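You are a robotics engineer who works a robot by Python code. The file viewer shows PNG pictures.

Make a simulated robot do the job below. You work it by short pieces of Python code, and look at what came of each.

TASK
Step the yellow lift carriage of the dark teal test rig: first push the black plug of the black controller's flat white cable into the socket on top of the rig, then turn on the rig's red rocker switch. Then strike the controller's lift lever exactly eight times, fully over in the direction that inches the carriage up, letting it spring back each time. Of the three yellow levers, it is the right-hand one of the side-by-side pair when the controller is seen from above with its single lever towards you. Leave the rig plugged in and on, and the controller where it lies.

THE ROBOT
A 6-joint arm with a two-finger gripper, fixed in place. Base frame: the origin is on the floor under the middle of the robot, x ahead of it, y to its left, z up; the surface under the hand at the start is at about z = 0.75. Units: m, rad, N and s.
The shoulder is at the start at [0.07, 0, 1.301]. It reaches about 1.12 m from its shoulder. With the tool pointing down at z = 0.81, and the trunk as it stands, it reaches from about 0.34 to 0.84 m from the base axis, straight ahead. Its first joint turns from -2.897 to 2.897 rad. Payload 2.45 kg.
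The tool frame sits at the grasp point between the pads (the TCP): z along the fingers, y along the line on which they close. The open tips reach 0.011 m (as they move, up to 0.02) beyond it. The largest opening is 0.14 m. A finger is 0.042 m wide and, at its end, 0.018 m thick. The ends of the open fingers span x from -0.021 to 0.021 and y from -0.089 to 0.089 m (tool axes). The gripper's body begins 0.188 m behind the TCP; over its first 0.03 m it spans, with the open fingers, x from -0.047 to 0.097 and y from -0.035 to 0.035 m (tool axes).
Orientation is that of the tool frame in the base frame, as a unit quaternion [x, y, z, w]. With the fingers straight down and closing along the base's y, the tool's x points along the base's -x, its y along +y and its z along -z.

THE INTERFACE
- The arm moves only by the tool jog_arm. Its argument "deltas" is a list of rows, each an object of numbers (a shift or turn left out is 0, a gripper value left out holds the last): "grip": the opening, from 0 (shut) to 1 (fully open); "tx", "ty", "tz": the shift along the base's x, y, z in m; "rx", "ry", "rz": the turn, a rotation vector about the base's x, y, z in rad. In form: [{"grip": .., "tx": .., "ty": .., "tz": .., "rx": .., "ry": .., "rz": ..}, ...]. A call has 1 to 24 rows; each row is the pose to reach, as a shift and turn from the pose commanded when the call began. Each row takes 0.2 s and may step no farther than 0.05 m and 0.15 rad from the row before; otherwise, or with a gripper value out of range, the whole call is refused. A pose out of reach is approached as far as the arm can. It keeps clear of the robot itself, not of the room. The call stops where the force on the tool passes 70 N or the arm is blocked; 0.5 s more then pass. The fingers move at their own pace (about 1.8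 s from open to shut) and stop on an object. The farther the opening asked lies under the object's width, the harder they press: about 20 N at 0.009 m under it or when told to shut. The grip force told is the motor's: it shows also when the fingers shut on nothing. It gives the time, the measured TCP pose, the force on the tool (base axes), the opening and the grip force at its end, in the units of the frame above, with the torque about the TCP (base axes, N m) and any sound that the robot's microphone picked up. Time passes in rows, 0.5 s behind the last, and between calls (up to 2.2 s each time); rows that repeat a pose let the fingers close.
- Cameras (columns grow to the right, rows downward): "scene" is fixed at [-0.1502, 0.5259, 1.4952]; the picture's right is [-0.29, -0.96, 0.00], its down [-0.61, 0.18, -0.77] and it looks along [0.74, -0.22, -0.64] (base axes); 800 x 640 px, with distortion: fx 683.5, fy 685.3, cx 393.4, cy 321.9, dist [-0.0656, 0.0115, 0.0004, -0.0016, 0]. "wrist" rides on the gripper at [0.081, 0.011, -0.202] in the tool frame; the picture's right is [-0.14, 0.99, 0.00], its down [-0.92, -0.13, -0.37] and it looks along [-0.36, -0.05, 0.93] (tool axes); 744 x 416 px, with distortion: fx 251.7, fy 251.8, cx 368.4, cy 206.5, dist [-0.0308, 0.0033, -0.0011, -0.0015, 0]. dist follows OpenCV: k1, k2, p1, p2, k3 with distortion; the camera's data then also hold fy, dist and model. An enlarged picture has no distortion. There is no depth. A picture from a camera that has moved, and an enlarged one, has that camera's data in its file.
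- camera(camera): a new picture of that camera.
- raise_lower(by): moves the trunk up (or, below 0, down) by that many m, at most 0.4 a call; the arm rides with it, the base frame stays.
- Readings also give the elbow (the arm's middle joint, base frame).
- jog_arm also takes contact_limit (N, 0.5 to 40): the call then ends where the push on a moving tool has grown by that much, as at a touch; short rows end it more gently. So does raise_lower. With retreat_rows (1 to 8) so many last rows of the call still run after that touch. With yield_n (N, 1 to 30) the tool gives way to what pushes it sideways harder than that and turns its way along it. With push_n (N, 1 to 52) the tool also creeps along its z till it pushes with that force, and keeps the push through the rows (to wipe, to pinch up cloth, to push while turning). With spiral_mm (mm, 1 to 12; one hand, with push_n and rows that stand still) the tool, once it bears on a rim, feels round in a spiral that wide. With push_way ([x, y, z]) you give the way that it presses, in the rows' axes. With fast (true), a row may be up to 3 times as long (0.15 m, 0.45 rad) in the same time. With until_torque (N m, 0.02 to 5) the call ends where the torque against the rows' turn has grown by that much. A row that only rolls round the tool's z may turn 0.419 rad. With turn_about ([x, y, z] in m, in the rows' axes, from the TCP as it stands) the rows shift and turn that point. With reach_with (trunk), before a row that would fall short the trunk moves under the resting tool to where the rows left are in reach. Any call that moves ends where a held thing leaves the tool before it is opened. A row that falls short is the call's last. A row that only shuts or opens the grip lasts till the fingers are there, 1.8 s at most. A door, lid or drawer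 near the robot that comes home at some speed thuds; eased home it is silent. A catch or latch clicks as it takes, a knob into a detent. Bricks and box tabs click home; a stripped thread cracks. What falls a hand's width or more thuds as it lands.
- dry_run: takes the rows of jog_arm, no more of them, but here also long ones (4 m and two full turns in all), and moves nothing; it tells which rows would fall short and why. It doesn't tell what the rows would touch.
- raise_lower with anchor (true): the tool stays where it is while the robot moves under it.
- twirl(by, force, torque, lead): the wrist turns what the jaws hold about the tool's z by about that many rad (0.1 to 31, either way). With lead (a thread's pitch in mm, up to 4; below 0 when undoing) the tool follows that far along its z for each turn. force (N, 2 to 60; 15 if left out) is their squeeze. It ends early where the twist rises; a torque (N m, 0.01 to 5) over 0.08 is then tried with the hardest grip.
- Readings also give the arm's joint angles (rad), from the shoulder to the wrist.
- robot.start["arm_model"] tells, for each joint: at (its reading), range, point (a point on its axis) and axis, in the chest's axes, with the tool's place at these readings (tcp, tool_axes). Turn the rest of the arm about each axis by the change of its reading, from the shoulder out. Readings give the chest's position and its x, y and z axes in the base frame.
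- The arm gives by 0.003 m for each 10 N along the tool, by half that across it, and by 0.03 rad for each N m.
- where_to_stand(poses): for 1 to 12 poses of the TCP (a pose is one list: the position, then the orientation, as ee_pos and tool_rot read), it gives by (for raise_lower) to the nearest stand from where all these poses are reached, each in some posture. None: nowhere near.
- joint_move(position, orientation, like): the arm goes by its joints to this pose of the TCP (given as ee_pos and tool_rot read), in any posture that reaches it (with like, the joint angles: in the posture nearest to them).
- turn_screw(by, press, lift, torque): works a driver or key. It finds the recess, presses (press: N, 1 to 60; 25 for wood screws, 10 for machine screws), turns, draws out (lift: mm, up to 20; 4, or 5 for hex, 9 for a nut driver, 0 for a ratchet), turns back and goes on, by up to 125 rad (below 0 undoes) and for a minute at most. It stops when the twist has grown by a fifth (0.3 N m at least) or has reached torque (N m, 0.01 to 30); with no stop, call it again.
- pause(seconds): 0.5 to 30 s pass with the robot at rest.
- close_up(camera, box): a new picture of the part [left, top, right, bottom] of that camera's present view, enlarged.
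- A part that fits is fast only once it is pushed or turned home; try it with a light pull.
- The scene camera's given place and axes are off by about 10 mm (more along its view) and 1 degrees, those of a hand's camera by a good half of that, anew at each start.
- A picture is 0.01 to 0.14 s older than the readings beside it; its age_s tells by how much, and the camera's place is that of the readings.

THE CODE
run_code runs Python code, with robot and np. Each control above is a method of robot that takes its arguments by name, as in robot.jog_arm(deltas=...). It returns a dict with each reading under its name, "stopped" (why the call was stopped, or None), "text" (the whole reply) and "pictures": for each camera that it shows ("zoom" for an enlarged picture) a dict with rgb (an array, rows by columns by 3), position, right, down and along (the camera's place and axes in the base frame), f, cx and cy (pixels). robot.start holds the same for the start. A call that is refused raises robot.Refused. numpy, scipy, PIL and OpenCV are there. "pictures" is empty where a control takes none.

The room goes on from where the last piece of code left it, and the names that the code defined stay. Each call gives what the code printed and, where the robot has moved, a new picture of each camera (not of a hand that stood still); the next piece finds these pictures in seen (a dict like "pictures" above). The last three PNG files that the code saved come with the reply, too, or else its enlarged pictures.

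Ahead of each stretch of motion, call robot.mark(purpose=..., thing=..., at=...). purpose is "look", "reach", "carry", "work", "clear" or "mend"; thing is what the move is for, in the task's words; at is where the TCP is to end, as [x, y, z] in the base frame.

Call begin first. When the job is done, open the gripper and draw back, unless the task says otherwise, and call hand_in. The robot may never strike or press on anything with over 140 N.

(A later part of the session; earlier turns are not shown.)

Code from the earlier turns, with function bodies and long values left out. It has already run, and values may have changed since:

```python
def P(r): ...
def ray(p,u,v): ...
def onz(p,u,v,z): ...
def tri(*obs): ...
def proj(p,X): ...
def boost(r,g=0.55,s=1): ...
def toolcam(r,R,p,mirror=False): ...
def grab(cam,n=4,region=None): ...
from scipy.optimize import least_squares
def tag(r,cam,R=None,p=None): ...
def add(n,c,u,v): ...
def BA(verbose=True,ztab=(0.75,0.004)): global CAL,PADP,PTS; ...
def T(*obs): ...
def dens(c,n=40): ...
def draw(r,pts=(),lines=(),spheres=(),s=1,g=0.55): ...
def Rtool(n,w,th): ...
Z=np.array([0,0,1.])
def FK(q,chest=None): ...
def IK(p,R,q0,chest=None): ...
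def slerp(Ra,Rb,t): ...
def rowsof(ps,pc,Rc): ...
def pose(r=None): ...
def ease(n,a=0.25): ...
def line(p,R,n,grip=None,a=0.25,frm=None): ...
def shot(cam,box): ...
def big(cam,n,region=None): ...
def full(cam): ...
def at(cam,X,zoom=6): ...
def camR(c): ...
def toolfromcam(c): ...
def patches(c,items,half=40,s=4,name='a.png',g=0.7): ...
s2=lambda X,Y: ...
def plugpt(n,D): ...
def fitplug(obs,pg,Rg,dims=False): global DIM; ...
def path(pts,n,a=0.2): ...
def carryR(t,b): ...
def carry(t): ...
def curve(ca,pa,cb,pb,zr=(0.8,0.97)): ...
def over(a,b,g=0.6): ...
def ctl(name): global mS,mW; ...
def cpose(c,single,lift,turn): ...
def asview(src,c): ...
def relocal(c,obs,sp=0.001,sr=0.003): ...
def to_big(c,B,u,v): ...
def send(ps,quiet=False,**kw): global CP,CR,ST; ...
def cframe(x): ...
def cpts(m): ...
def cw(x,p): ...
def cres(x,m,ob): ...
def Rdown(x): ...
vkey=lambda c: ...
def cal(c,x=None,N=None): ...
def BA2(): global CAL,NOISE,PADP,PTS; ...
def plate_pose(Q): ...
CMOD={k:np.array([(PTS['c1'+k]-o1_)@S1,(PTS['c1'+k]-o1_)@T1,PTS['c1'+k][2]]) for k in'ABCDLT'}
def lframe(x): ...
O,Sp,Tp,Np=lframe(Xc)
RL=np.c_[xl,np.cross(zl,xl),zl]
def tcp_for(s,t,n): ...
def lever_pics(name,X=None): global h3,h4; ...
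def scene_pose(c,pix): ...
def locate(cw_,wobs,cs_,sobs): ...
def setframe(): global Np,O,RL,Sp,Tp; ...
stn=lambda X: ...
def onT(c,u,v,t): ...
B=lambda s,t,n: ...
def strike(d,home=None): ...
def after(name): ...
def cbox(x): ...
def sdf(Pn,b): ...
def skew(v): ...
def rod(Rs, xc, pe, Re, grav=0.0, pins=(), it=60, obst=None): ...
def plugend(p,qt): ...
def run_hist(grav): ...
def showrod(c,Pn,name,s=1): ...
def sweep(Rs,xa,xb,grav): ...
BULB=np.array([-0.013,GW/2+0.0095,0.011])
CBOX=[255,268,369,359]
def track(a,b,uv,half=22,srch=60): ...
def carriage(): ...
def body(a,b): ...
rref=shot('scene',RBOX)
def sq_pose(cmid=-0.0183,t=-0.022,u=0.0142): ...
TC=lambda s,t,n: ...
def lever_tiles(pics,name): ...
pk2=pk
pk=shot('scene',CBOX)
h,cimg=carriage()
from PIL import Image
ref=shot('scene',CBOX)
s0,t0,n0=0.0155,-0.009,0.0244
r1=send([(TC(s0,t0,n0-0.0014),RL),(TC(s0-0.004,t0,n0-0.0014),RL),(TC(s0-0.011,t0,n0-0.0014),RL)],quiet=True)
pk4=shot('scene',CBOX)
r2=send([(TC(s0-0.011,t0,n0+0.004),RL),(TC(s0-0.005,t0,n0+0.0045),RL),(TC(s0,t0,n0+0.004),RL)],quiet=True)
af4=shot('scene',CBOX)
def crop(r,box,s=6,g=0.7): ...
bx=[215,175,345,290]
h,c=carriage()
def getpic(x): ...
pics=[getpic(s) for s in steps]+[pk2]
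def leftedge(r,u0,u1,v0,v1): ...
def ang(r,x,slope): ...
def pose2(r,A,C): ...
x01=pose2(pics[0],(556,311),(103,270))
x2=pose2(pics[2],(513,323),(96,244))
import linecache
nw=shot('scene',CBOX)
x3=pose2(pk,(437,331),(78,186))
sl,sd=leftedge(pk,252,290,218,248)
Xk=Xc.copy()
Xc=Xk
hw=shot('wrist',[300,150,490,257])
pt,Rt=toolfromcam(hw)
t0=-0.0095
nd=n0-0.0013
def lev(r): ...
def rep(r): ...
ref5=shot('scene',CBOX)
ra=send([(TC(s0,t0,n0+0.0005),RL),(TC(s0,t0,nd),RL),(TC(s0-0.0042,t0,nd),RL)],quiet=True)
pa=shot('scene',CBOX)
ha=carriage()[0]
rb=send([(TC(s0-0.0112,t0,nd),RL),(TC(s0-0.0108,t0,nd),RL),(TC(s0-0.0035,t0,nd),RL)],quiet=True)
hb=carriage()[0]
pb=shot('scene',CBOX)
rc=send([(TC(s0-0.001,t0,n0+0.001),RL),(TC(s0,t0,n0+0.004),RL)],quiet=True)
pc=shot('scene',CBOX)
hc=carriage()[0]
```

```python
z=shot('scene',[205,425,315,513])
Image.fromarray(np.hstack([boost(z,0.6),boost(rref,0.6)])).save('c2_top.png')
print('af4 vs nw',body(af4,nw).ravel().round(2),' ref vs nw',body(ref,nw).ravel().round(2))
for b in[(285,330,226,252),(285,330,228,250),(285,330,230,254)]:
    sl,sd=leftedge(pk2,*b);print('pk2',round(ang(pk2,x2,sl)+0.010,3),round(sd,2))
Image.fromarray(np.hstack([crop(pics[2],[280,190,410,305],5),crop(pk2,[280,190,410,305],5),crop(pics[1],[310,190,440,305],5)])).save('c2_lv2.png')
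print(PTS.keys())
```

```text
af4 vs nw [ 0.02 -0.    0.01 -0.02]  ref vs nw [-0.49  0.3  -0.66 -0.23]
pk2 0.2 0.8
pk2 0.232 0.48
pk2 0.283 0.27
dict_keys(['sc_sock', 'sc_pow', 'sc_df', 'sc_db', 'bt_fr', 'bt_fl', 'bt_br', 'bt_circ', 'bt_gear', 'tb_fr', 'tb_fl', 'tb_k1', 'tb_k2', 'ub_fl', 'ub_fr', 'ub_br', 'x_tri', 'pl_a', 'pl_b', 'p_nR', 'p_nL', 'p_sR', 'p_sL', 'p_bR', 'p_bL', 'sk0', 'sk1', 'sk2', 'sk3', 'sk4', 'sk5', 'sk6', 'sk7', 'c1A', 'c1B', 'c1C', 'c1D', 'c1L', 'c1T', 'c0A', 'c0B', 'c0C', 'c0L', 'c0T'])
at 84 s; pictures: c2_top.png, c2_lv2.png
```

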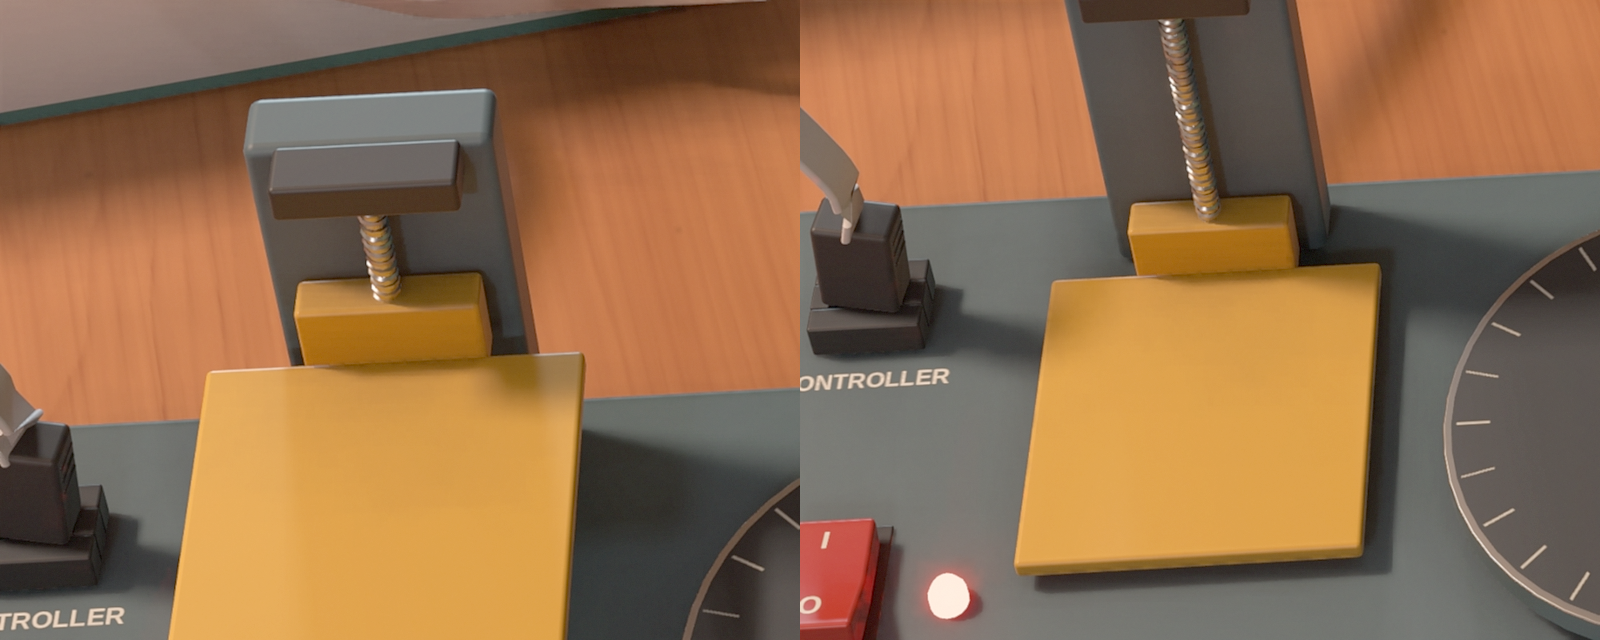

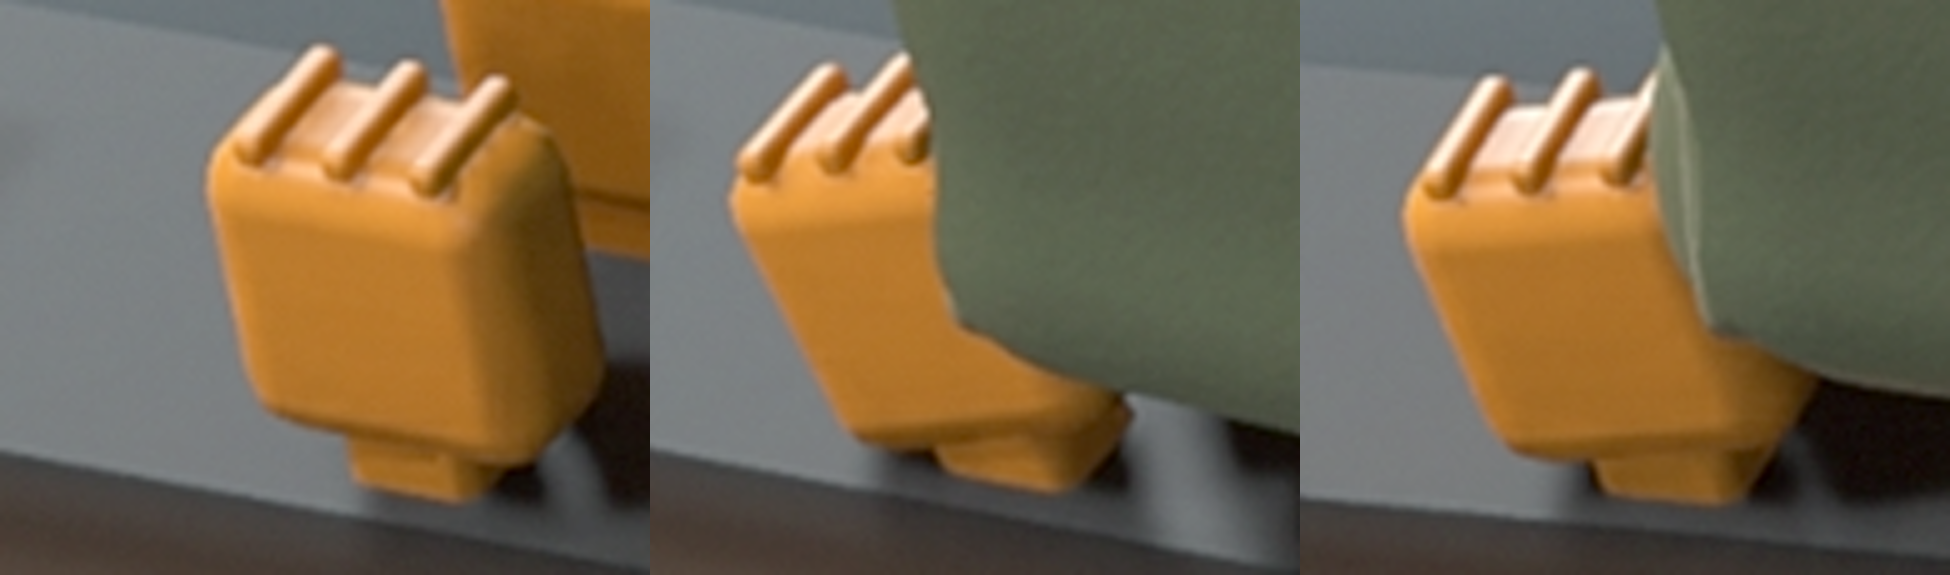

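```python
for nm,r,x,b in [('s0',pics[0],x01,(335,375,238,272)),('s1',pics[1],x01,(320,368,240,275)),('rest',pics[2],x2,(310,350,232,266)),('pk2',pk2,x2,(288,338,237,272)),('ref',ref,Xc,(240,280,209,243)),('pk4',pk4,Xc,(222,266,211,249)),('pa',pa,Xc,(228,275,212,245)),('pb',pb,Xc,(228,275,212,245)),('pc',pc,Xc,(238,280,209,243))]:
    sl,sd=leftedge(r,*b);print(nm,round(sl,3),round(sd,2),'angle',round(ang(r,x,sl),3))
```

```text
s0 0.265 0.09 angle 0.033
s1 0.439 0.06 angle 0.189
rest 0.216 0.07 angle -0.006
pk2 0.524 0.03 angle 0.307
ref 0.193 0.05 angle -0.014
pk4 0.47 0.05 angle 0.407
pa 0.312 0.05 angle 0.158
pb 0.288 0.05 angle 0.123
pc 0.191 0.06 angle -0.017
at 84 s; pictures: none, as the robot has not moved
```

```python
def lev(r):
    a=r['rgb'].astype(float);y=(a[...,0]-a[...,2]);
    u=200+np.argmax(y[228,200:290]>40)
    sl,sd=leftedge(r,u-18,u+26,216,246);return round(float(ang(r,Xc,sl))+0.015,3),round(float(sd),2)
ref6=shot('scene',CBOX);h0=carriage()[0]
robot.mark(purpose='work',thing="controller's lift lever",at=[float(v) for v in TC(s0-0.0132,t0,nd)])
ra=send([(TC(s0,t0,n0+0.0005),RL),(TC(s0,t0,nd),RL),(TC(s0-0.004,t0,nd),RL),(TC(s0-0.0132,t0,nd-0.0003),RL)],quiet=True)
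pk6=shot('scene',CBOX)
rc=send([(TC(s0-0.004,t0,nd),RL),(TC(s0-0.0012,t0,n0+0.001),RL),(TC(s0,t0,n0+0.004),RL)],quiet=True)
pc=shot('scene',CBOX);hc=carriage()[0]
for r,p_ in((ra,pk6),(rc,pc)):
    p,R=pose(r);print(rep(r),'lever',lev(p_),'body',body(ref6,p_).ravel().round(2),stn(p+R@BULB),r['ft_torque'])
print('car',h0,hc)
bx2=[195,175,325,290]
Image.fromarray(np.hstack([crop(q,bx2,5) for q in(pk4,pk6,pc)])).save('c2_s6.png')
Image.fromarray(np.hstack([boost(pk4),boost(pk6)])).save('c2_s6b.png')
```

```text
t 85.6 F s 2.4 t 0.1 n 5.2 thud None lever (0.412, 0.1) body [-2.53 -0.55 -2.33 -0.94] [ 0.0038 -0.0089  0.0247] [0.08, 0.04, 0.02]
t 86.7 F s -0.6 t 0.0 n 0.1 None None lever (0.136, 0.72) body [-2.47 -0.19 -2.81 -1.3 ] [ 0.0166 -0.0092  0.0272] [0.02, -0.01, -0.01]
car 36.37033686184854 47.34414539775112
at 87 s; pictures: scene, wrist, c2_s6.png, c2_s6b.png
```

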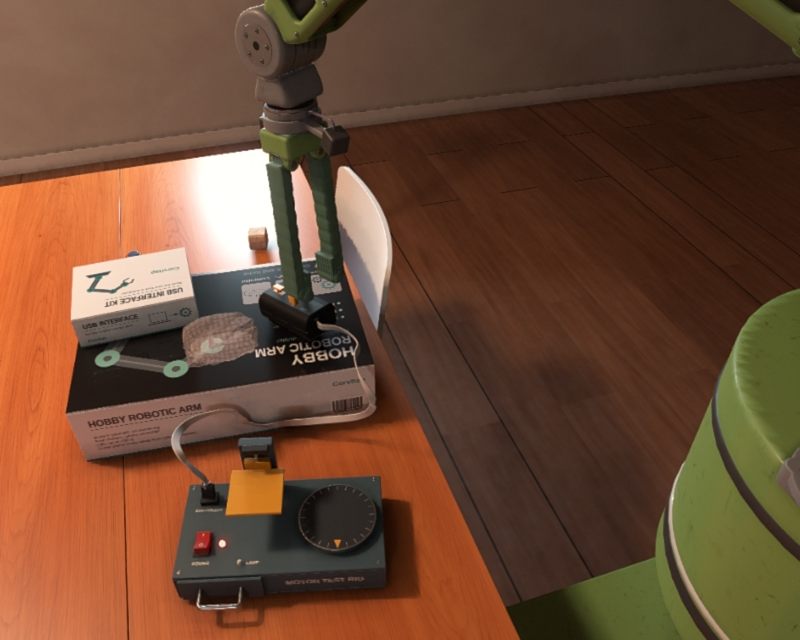

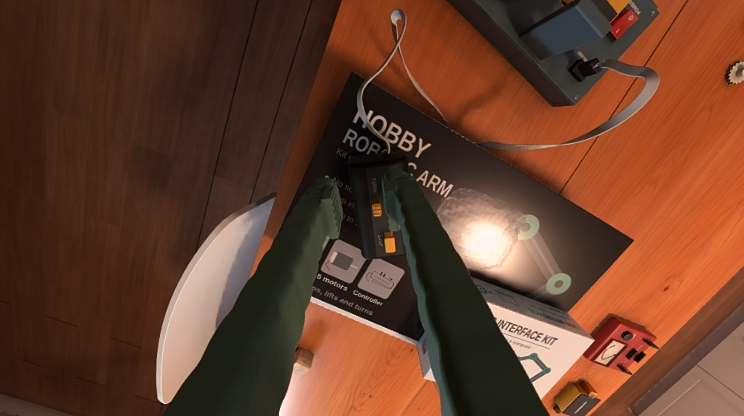

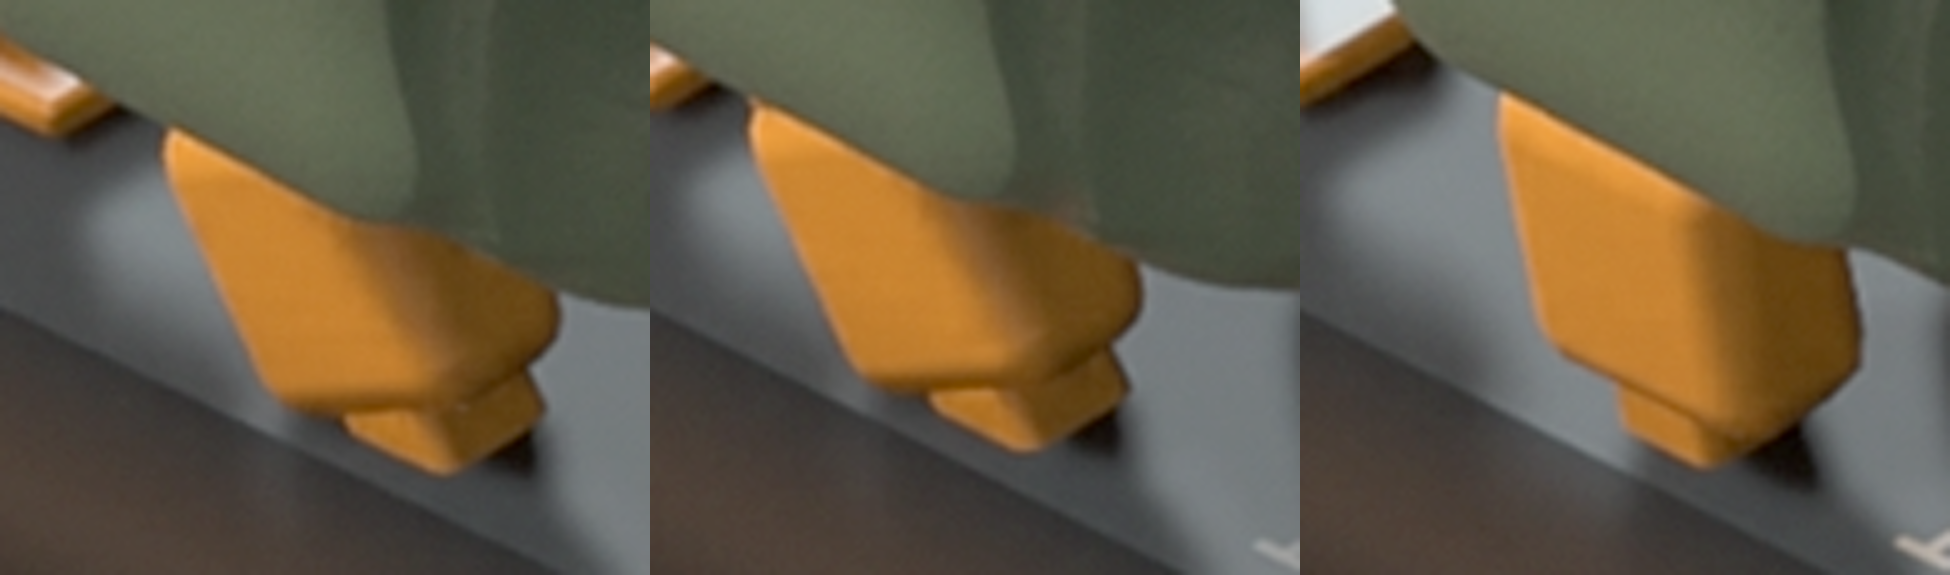

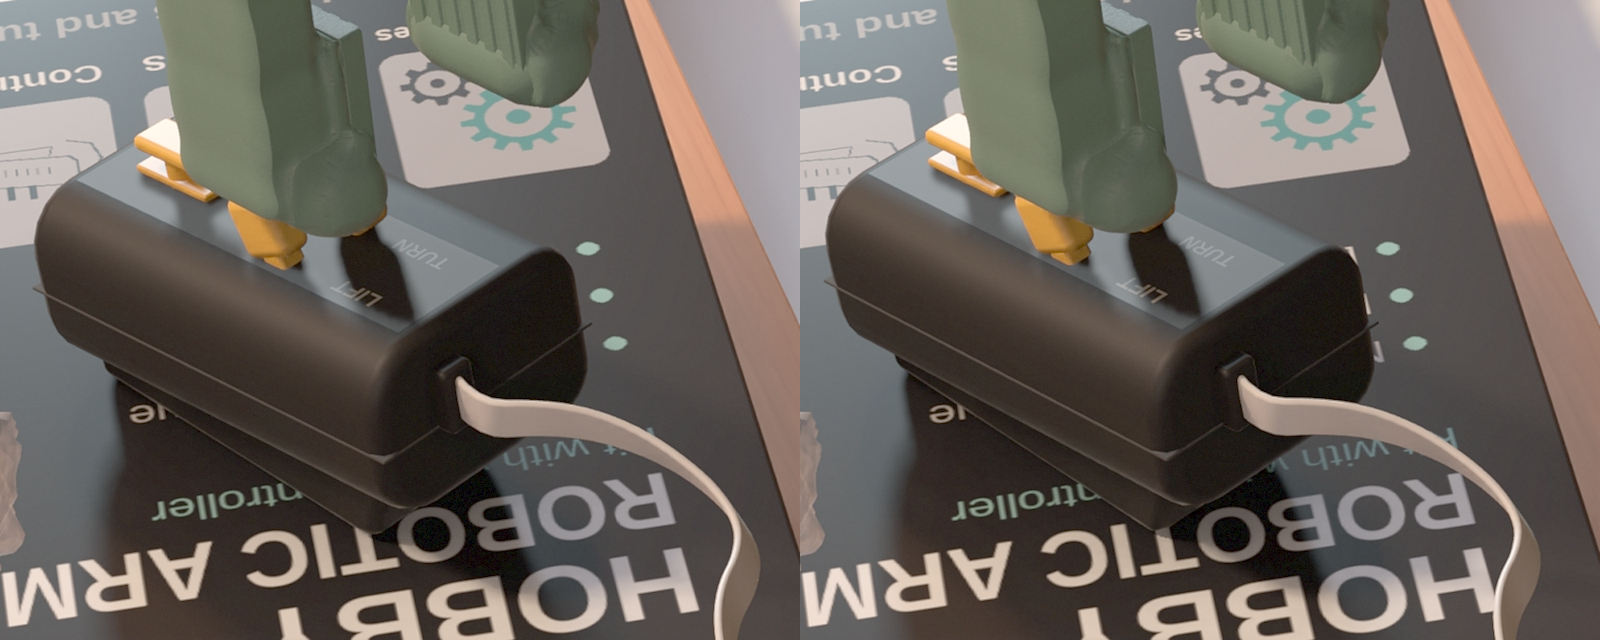

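```python
def shift():
    b=body(ref,shot('scene',CBOX));return b.mean(0)/1000,b
def quick(d=0.0128):
    (ds,dt),b=shift();s=0.0158+ds;t=-0.0095+dt
    h0=carriage()[0]
    robot.mark(purpose='work',thing="controller's lift lever",at=[float(v) for v in TC(s-d,t,nd)])
    r=send([(TC(s,t,n0+0.001),RL),(TC(s,t,nd),RL),(TC(s-d,t,nd-0.0003),RL),(TC(s-0.003,t,nd),RL),(TC(s-0.0012,t,n0+0.0035),RL)],quiet=True)
    print('shift',b.ravel().round(2),rep(r),'car %.2f -> %.2f'%(h0,carriage()[0]))
    return r
r=quick()
pc=shot('scene',CBOX);print(shift())
Image.fromarray(np.hstack([boost(pc),boost(shot('scene',[205,425,315,513]),0.6)])).save('c2_s7.png')
```

```text
shift [-3.04  0.04 -3.54 -1.64] t 88.1 F s 0.5 t 0.4 n -0.1 thud None car 47.34 -> 51.73
(array([-0.005 , -0.0017]), array([[-4.5877, -0.3924],
       [-5.3189, -3.0056]]))
at 88 s; pictures: scene, wrist, c2_s7.png
```

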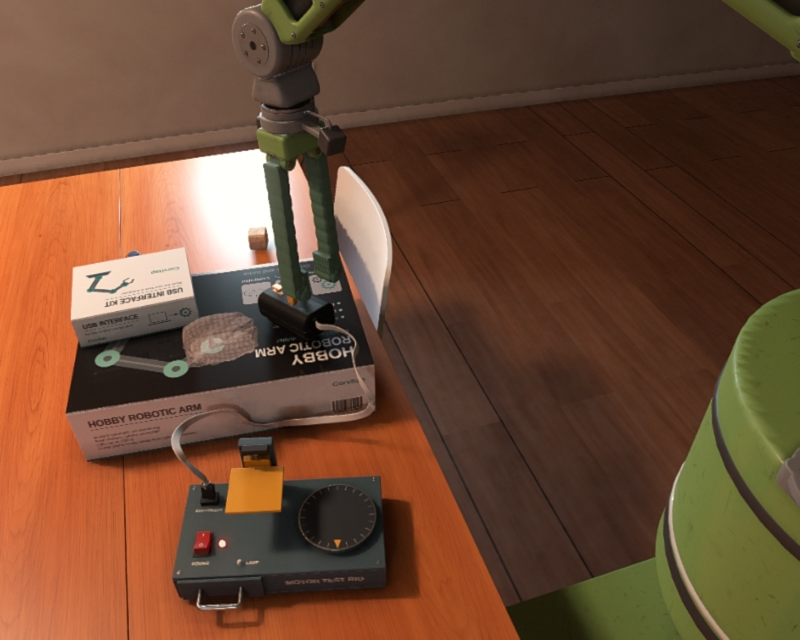

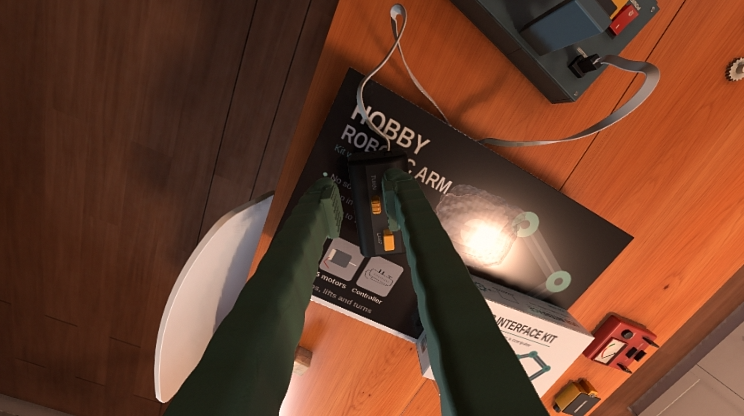

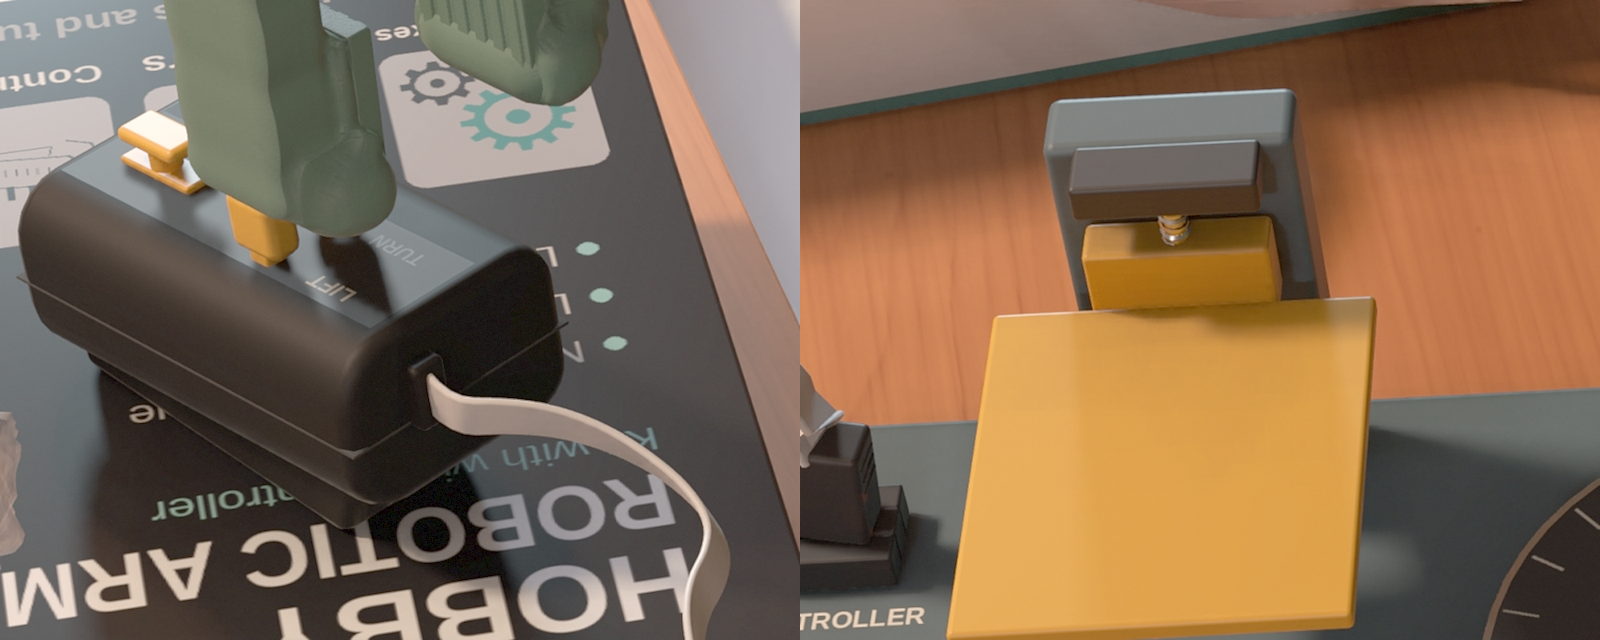

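```python
r=quick(0.0122)
pc=shot('scene',CBOX);print(shift())
Image.fromarray(np.hstack([boost(pc),boost(shot('scene',[205,425,315,513]),0.6)])).save('c2_s8.png')
```

```text
shift [-4.59 -0.39 -5.32 -3.  ] t 89.6 F s -1.1 t -0.6 n 0.7 thud None car 51.73 -> 56.12
(array([-0.0057, -0.0017]), array([[-5.3916, -0.5678],
       [-5.9666, -2.9154]]))
at 90 s; pictures: scene, wrist, c2_s8.png
```

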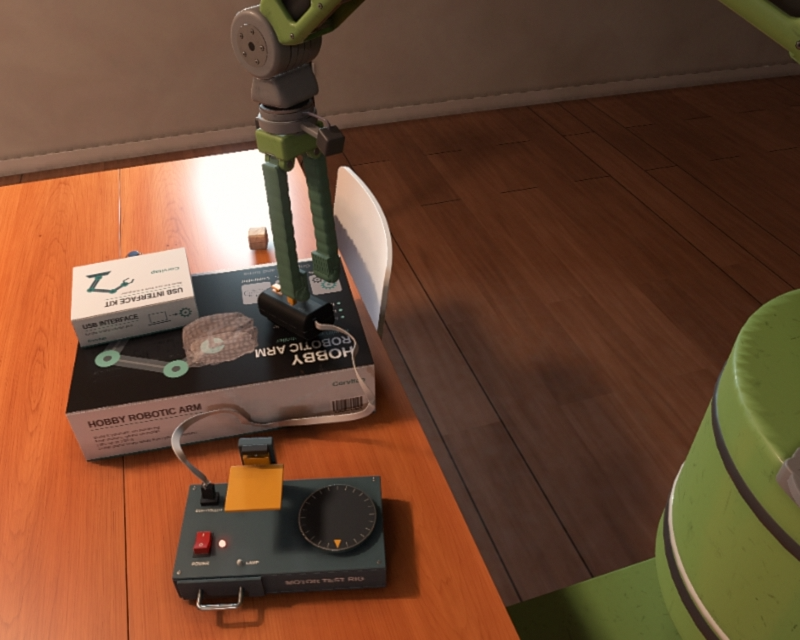

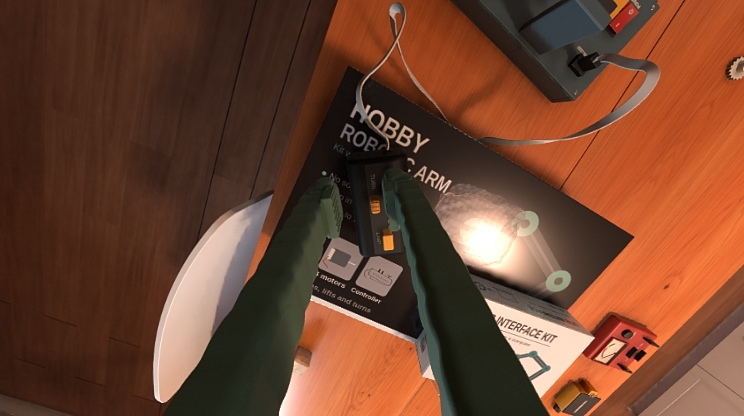

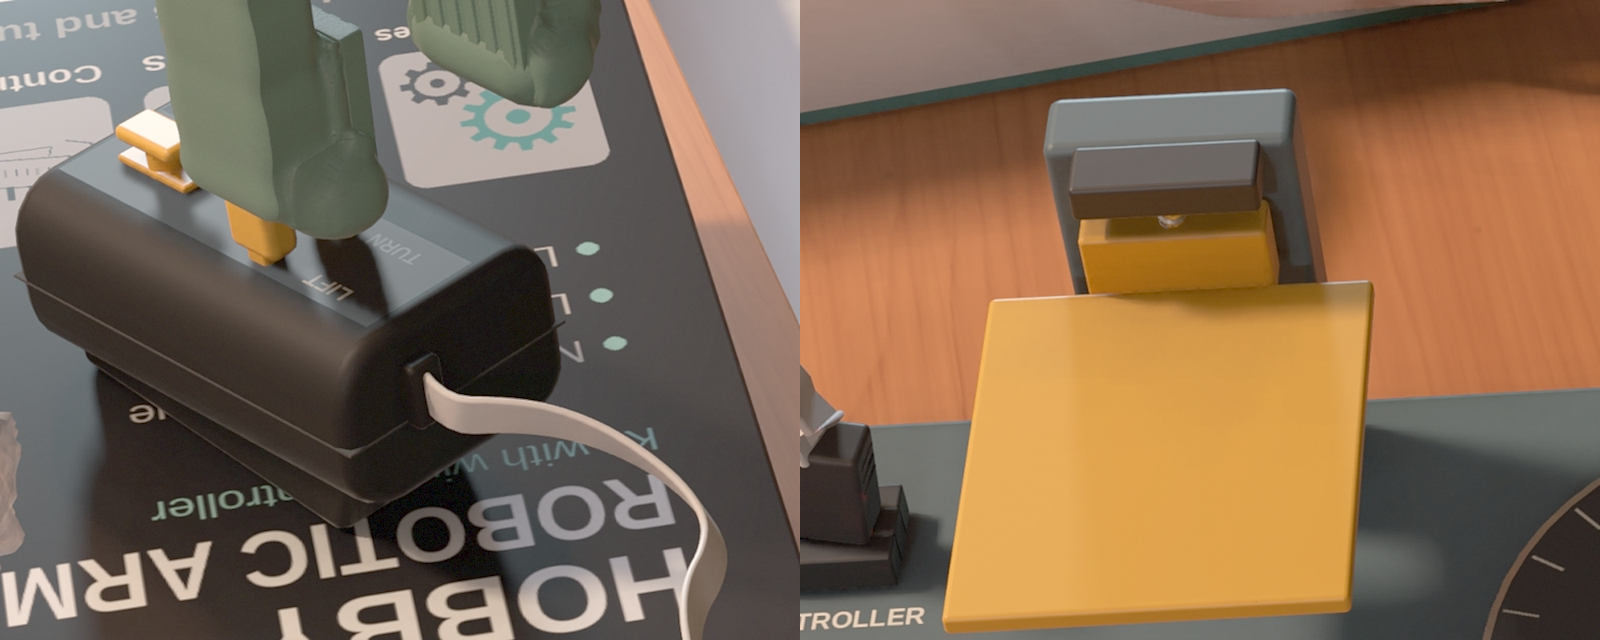

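```python
from scipy.optimize import brentq
cc=cal(rref);X=PTS['pl_a'];print(X,PTS['pl_b']);uv=proj(cc,X);k=(uv[1]-proj(cc,X+Z*0.01)[1])/10
hs=[0,2.5,13.8,17.558,25.710,36.370,47.344,51.73,56.12]
tr=[brentq(lambda h:(uv[1]-proj(cc,X+Z*h/1000)[1])/k-m,-1,100) for m in hs]
print(k,np.round(tr,2),np.round(np.diff(tr),2))
```

```text
[0.3319 0.5591 0.803 ] [0.317  0.4993 0.8028]
3.189412307084808 [-0.    2.52 13.76 17.45 25.39 35.61 45.96 50.04 54.1 ] [ 2.52 11.24  3.69  7.94 10.22 10.35  4.09  4.06]
at 90 s; pictures: none, as the robot has not moved
```

```python
cn=carriage()[1]
def sub(im):
    a=im['rgb'].astype(float);out=[]
    col=a[:,330:420].mean(1);y=col[:,0]-col[:,2]
    i=np.where(y>40)[0].max();g=-np.diff(y[i-6:i+8]);g=np.clip(g,0,None)**2
    out.append(i-6+0.5+(g*np.arange(len(g))).sum()/g.sum())
    col=a[:,270:300].mean(1);y=col[:,1]-col[:,2]
    g=np.clip(np.diff(y),0,None);i=g[50:330].argmax()+50;w=g[i-3:i+4]**2;out.append(i-3+0.5+(w*np.arange(7)).sum()/w.sum())
    return np.array(out)
e0=sub(rref)
Xf=onz(cc,375,e0[0],0.800);Xb=onz(cc,285,e0[1],0.803);dirv=PTS['pl_b']-PTS['pl_a'];dirv[2]=0;dirv/=np.linalg.norm(dirv)
def hgt(X0,u,v):
    s=least_squares(lambda q:proj(cc,X0+dirv*q[0]/1000+Z*q[1]/1000)-[u,v],[0,0]);return s.x[1]
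for im in(cimg,c,cn):
    e=sub(im);print(e.round(2),round(hgt(Xf,375,e[0]),2),round(hgt(Xb,285,e[1]),2))
```

```text
[509.76 221.51] 17.55 17.48
[483.25 195.74] 25.58 25.17
[380.6   91.19] 55.68 55.48
at 90 s; pictures: 321_zoom.png
```

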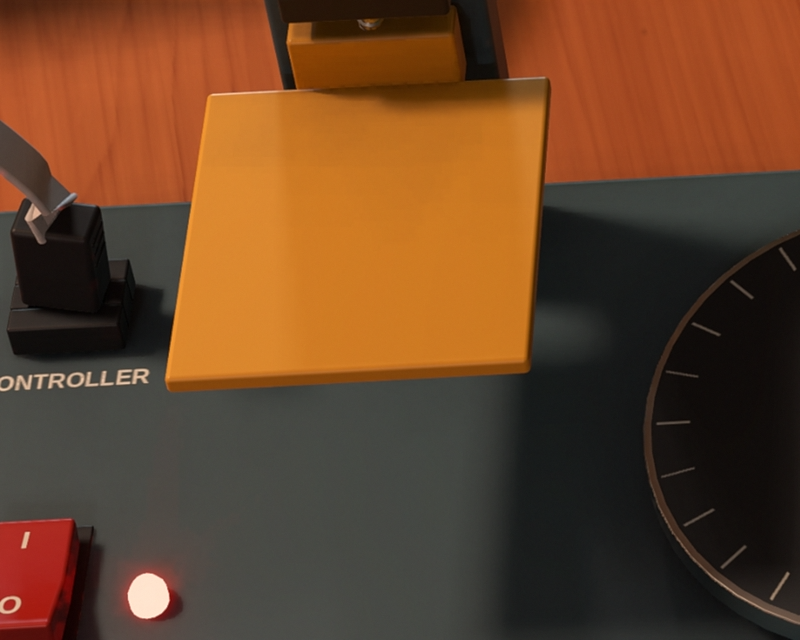

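```python
print(carriage()[0]);pc=shot('scene',CBOX);sl,sd=leftedge(pc,215,250,210,236);print(ang(pc,Xc,sl)+0.015,sd,shift())
Image.fromarray(boost(pc)).save('c2_chk.png')
```

```text
56.12319222647318
0.013716206409374314 0.03425338470239099 (array([-0.0057, -0.0017]), array([[-5.3911, -0.567 ],
       [-5.9791, -2.9239]]))
at 90 s; pictures: c2_chk.png
```

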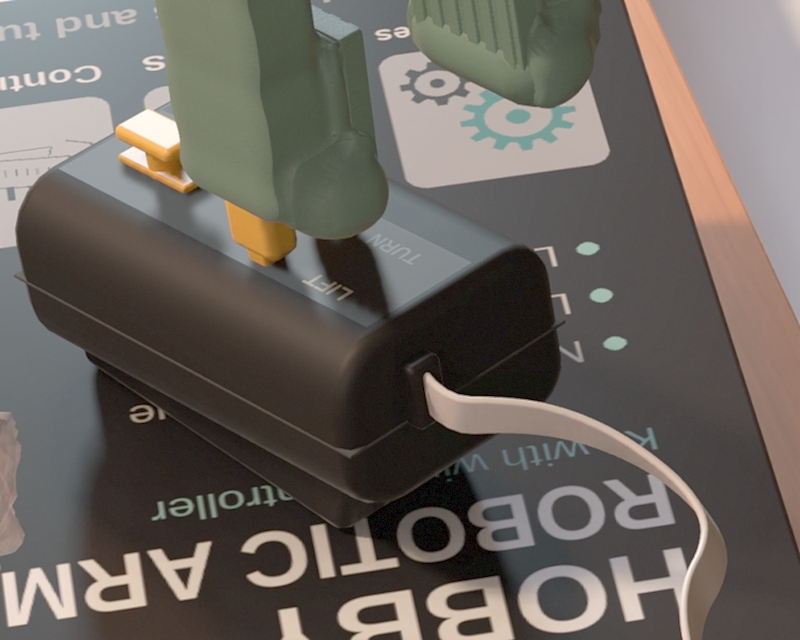

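```python
r=quick(0.0124)
pc=shot('scene',CBOX);print(shift())
Image.fromarray(boost(pc,0.55,2)).save('c2_s9.png')
Image.fromarray(boost(shot('scene',[205,425,315,513]),0.6)).save('c2_s9b.png')
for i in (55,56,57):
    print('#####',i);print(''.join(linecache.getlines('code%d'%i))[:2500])
```

```text
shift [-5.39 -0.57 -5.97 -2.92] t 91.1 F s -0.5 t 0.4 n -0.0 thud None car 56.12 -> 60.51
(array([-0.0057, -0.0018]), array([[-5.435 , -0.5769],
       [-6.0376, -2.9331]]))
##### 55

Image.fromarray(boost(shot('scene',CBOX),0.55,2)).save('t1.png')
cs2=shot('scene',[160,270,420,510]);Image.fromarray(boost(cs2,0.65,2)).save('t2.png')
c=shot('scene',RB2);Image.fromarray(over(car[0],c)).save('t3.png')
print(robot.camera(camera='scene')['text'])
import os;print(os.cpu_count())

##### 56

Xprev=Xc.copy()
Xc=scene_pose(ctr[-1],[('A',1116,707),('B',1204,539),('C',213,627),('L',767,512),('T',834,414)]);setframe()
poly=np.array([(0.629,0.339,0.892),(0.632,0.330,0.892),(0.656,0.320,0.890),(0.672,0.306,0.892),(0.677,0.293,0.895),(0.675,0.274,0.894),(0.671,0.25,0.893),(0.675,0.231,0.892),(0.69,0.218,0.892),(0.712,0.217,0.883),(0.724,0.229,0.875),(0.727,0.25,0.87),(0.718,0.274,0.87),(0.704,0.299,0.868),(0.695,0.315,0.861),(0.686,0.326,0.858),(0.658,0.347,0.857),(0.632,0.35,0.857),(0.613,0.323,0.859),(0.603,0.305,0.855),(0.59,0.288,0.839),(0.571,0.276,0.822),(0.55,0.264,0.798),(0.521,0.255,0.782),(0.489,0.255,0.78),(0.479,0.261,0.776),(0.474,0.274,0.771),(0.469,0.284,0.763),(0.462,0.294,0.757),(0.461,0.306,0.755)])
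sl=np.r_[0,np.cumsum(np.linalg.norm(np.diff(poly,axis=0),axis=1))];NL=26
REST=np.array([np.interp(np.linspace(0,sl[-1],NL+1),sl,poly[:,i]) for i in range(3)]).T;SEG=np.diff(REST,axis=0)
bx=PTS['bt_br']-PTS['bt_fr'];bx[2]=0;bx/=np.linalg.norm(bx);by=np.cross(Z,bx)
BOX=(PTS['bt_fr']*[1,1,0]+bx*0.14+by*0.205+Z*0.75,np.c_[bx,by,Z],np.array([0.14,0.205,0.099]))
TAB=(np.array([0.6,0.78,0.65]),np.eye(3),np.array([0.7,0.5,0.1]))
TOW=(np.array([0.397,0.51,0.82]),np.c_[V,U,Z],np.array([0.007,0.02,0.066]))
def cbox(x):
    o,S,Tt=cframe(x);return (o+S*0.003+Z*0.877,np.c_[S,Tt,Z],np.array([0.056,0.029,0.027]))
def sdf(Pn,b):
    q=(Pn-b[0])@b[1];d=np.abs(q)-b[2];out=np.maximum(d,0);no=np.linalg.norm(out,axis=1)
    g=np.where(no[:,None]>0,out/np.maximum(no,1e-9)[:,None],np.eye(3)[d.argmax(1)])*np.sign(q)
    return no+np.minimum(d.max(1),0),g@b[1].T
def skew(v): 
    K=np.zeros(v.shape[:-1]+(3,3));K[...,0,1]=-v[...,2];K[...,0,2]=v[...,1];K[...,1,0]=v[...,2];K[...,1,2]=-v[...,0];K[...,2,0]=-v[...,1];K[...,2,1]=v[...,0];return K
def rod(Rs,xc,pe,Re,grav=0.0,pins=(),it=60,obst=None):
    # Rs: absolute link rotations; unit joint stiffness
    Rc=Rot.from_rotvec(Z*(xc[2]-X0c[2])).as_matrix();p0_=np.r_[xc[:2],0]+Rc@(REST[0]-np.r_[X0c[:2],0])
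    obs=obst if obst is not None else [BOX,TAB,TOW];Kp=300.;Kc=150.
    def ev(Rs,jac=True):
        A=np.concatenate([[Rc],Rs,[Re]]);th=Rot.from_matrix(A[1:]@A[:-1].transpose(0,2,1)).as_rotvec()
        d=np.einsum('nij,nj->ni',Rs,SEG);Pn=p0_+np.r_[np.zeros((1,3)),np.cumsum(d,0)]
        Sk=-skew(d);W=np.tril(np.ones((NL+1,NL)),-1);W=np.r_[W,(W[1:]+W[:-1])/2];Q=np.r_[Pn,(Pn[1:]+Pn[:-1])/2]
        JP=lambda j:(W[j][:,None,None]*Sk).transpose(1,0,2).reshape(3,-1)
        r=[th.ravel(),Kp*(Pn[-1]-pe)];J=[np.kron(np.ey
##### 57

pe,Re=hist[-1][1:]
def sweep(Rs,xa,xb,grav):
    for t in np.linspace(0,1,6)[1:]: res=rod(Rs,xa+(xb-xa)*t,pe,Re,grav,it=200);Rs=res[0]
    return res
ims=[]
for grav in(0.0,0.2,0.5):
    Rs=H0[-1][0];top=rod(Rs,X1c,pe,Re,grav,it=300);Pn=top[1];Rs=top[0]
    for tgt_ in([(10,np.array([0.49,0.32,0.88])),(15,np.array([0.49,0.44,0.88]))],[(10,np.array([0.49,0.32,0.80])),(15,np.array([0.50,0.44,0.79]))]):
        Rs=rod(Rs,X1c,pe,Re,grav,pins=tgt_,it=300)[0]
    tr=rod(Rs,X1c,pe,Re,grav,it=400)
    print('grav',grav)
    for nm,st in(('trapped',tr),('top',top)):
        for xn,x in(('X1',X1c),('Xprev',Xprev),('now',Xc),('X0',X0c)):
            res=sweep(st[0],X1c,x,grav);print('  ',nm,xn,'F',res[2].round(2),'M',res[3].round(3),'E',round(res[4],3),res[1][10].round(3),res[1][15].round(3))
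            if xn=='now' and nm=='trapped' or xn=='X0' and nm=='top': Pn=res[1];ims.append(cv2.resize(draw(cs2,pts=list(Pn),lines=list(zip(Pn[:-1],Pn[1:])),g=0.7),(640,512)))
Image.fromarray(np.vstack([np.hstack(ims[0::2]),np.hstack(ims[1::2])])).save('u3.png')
at 91 s; pictures: scene, wrist, c2_s9.png, c2_s9b.png
```

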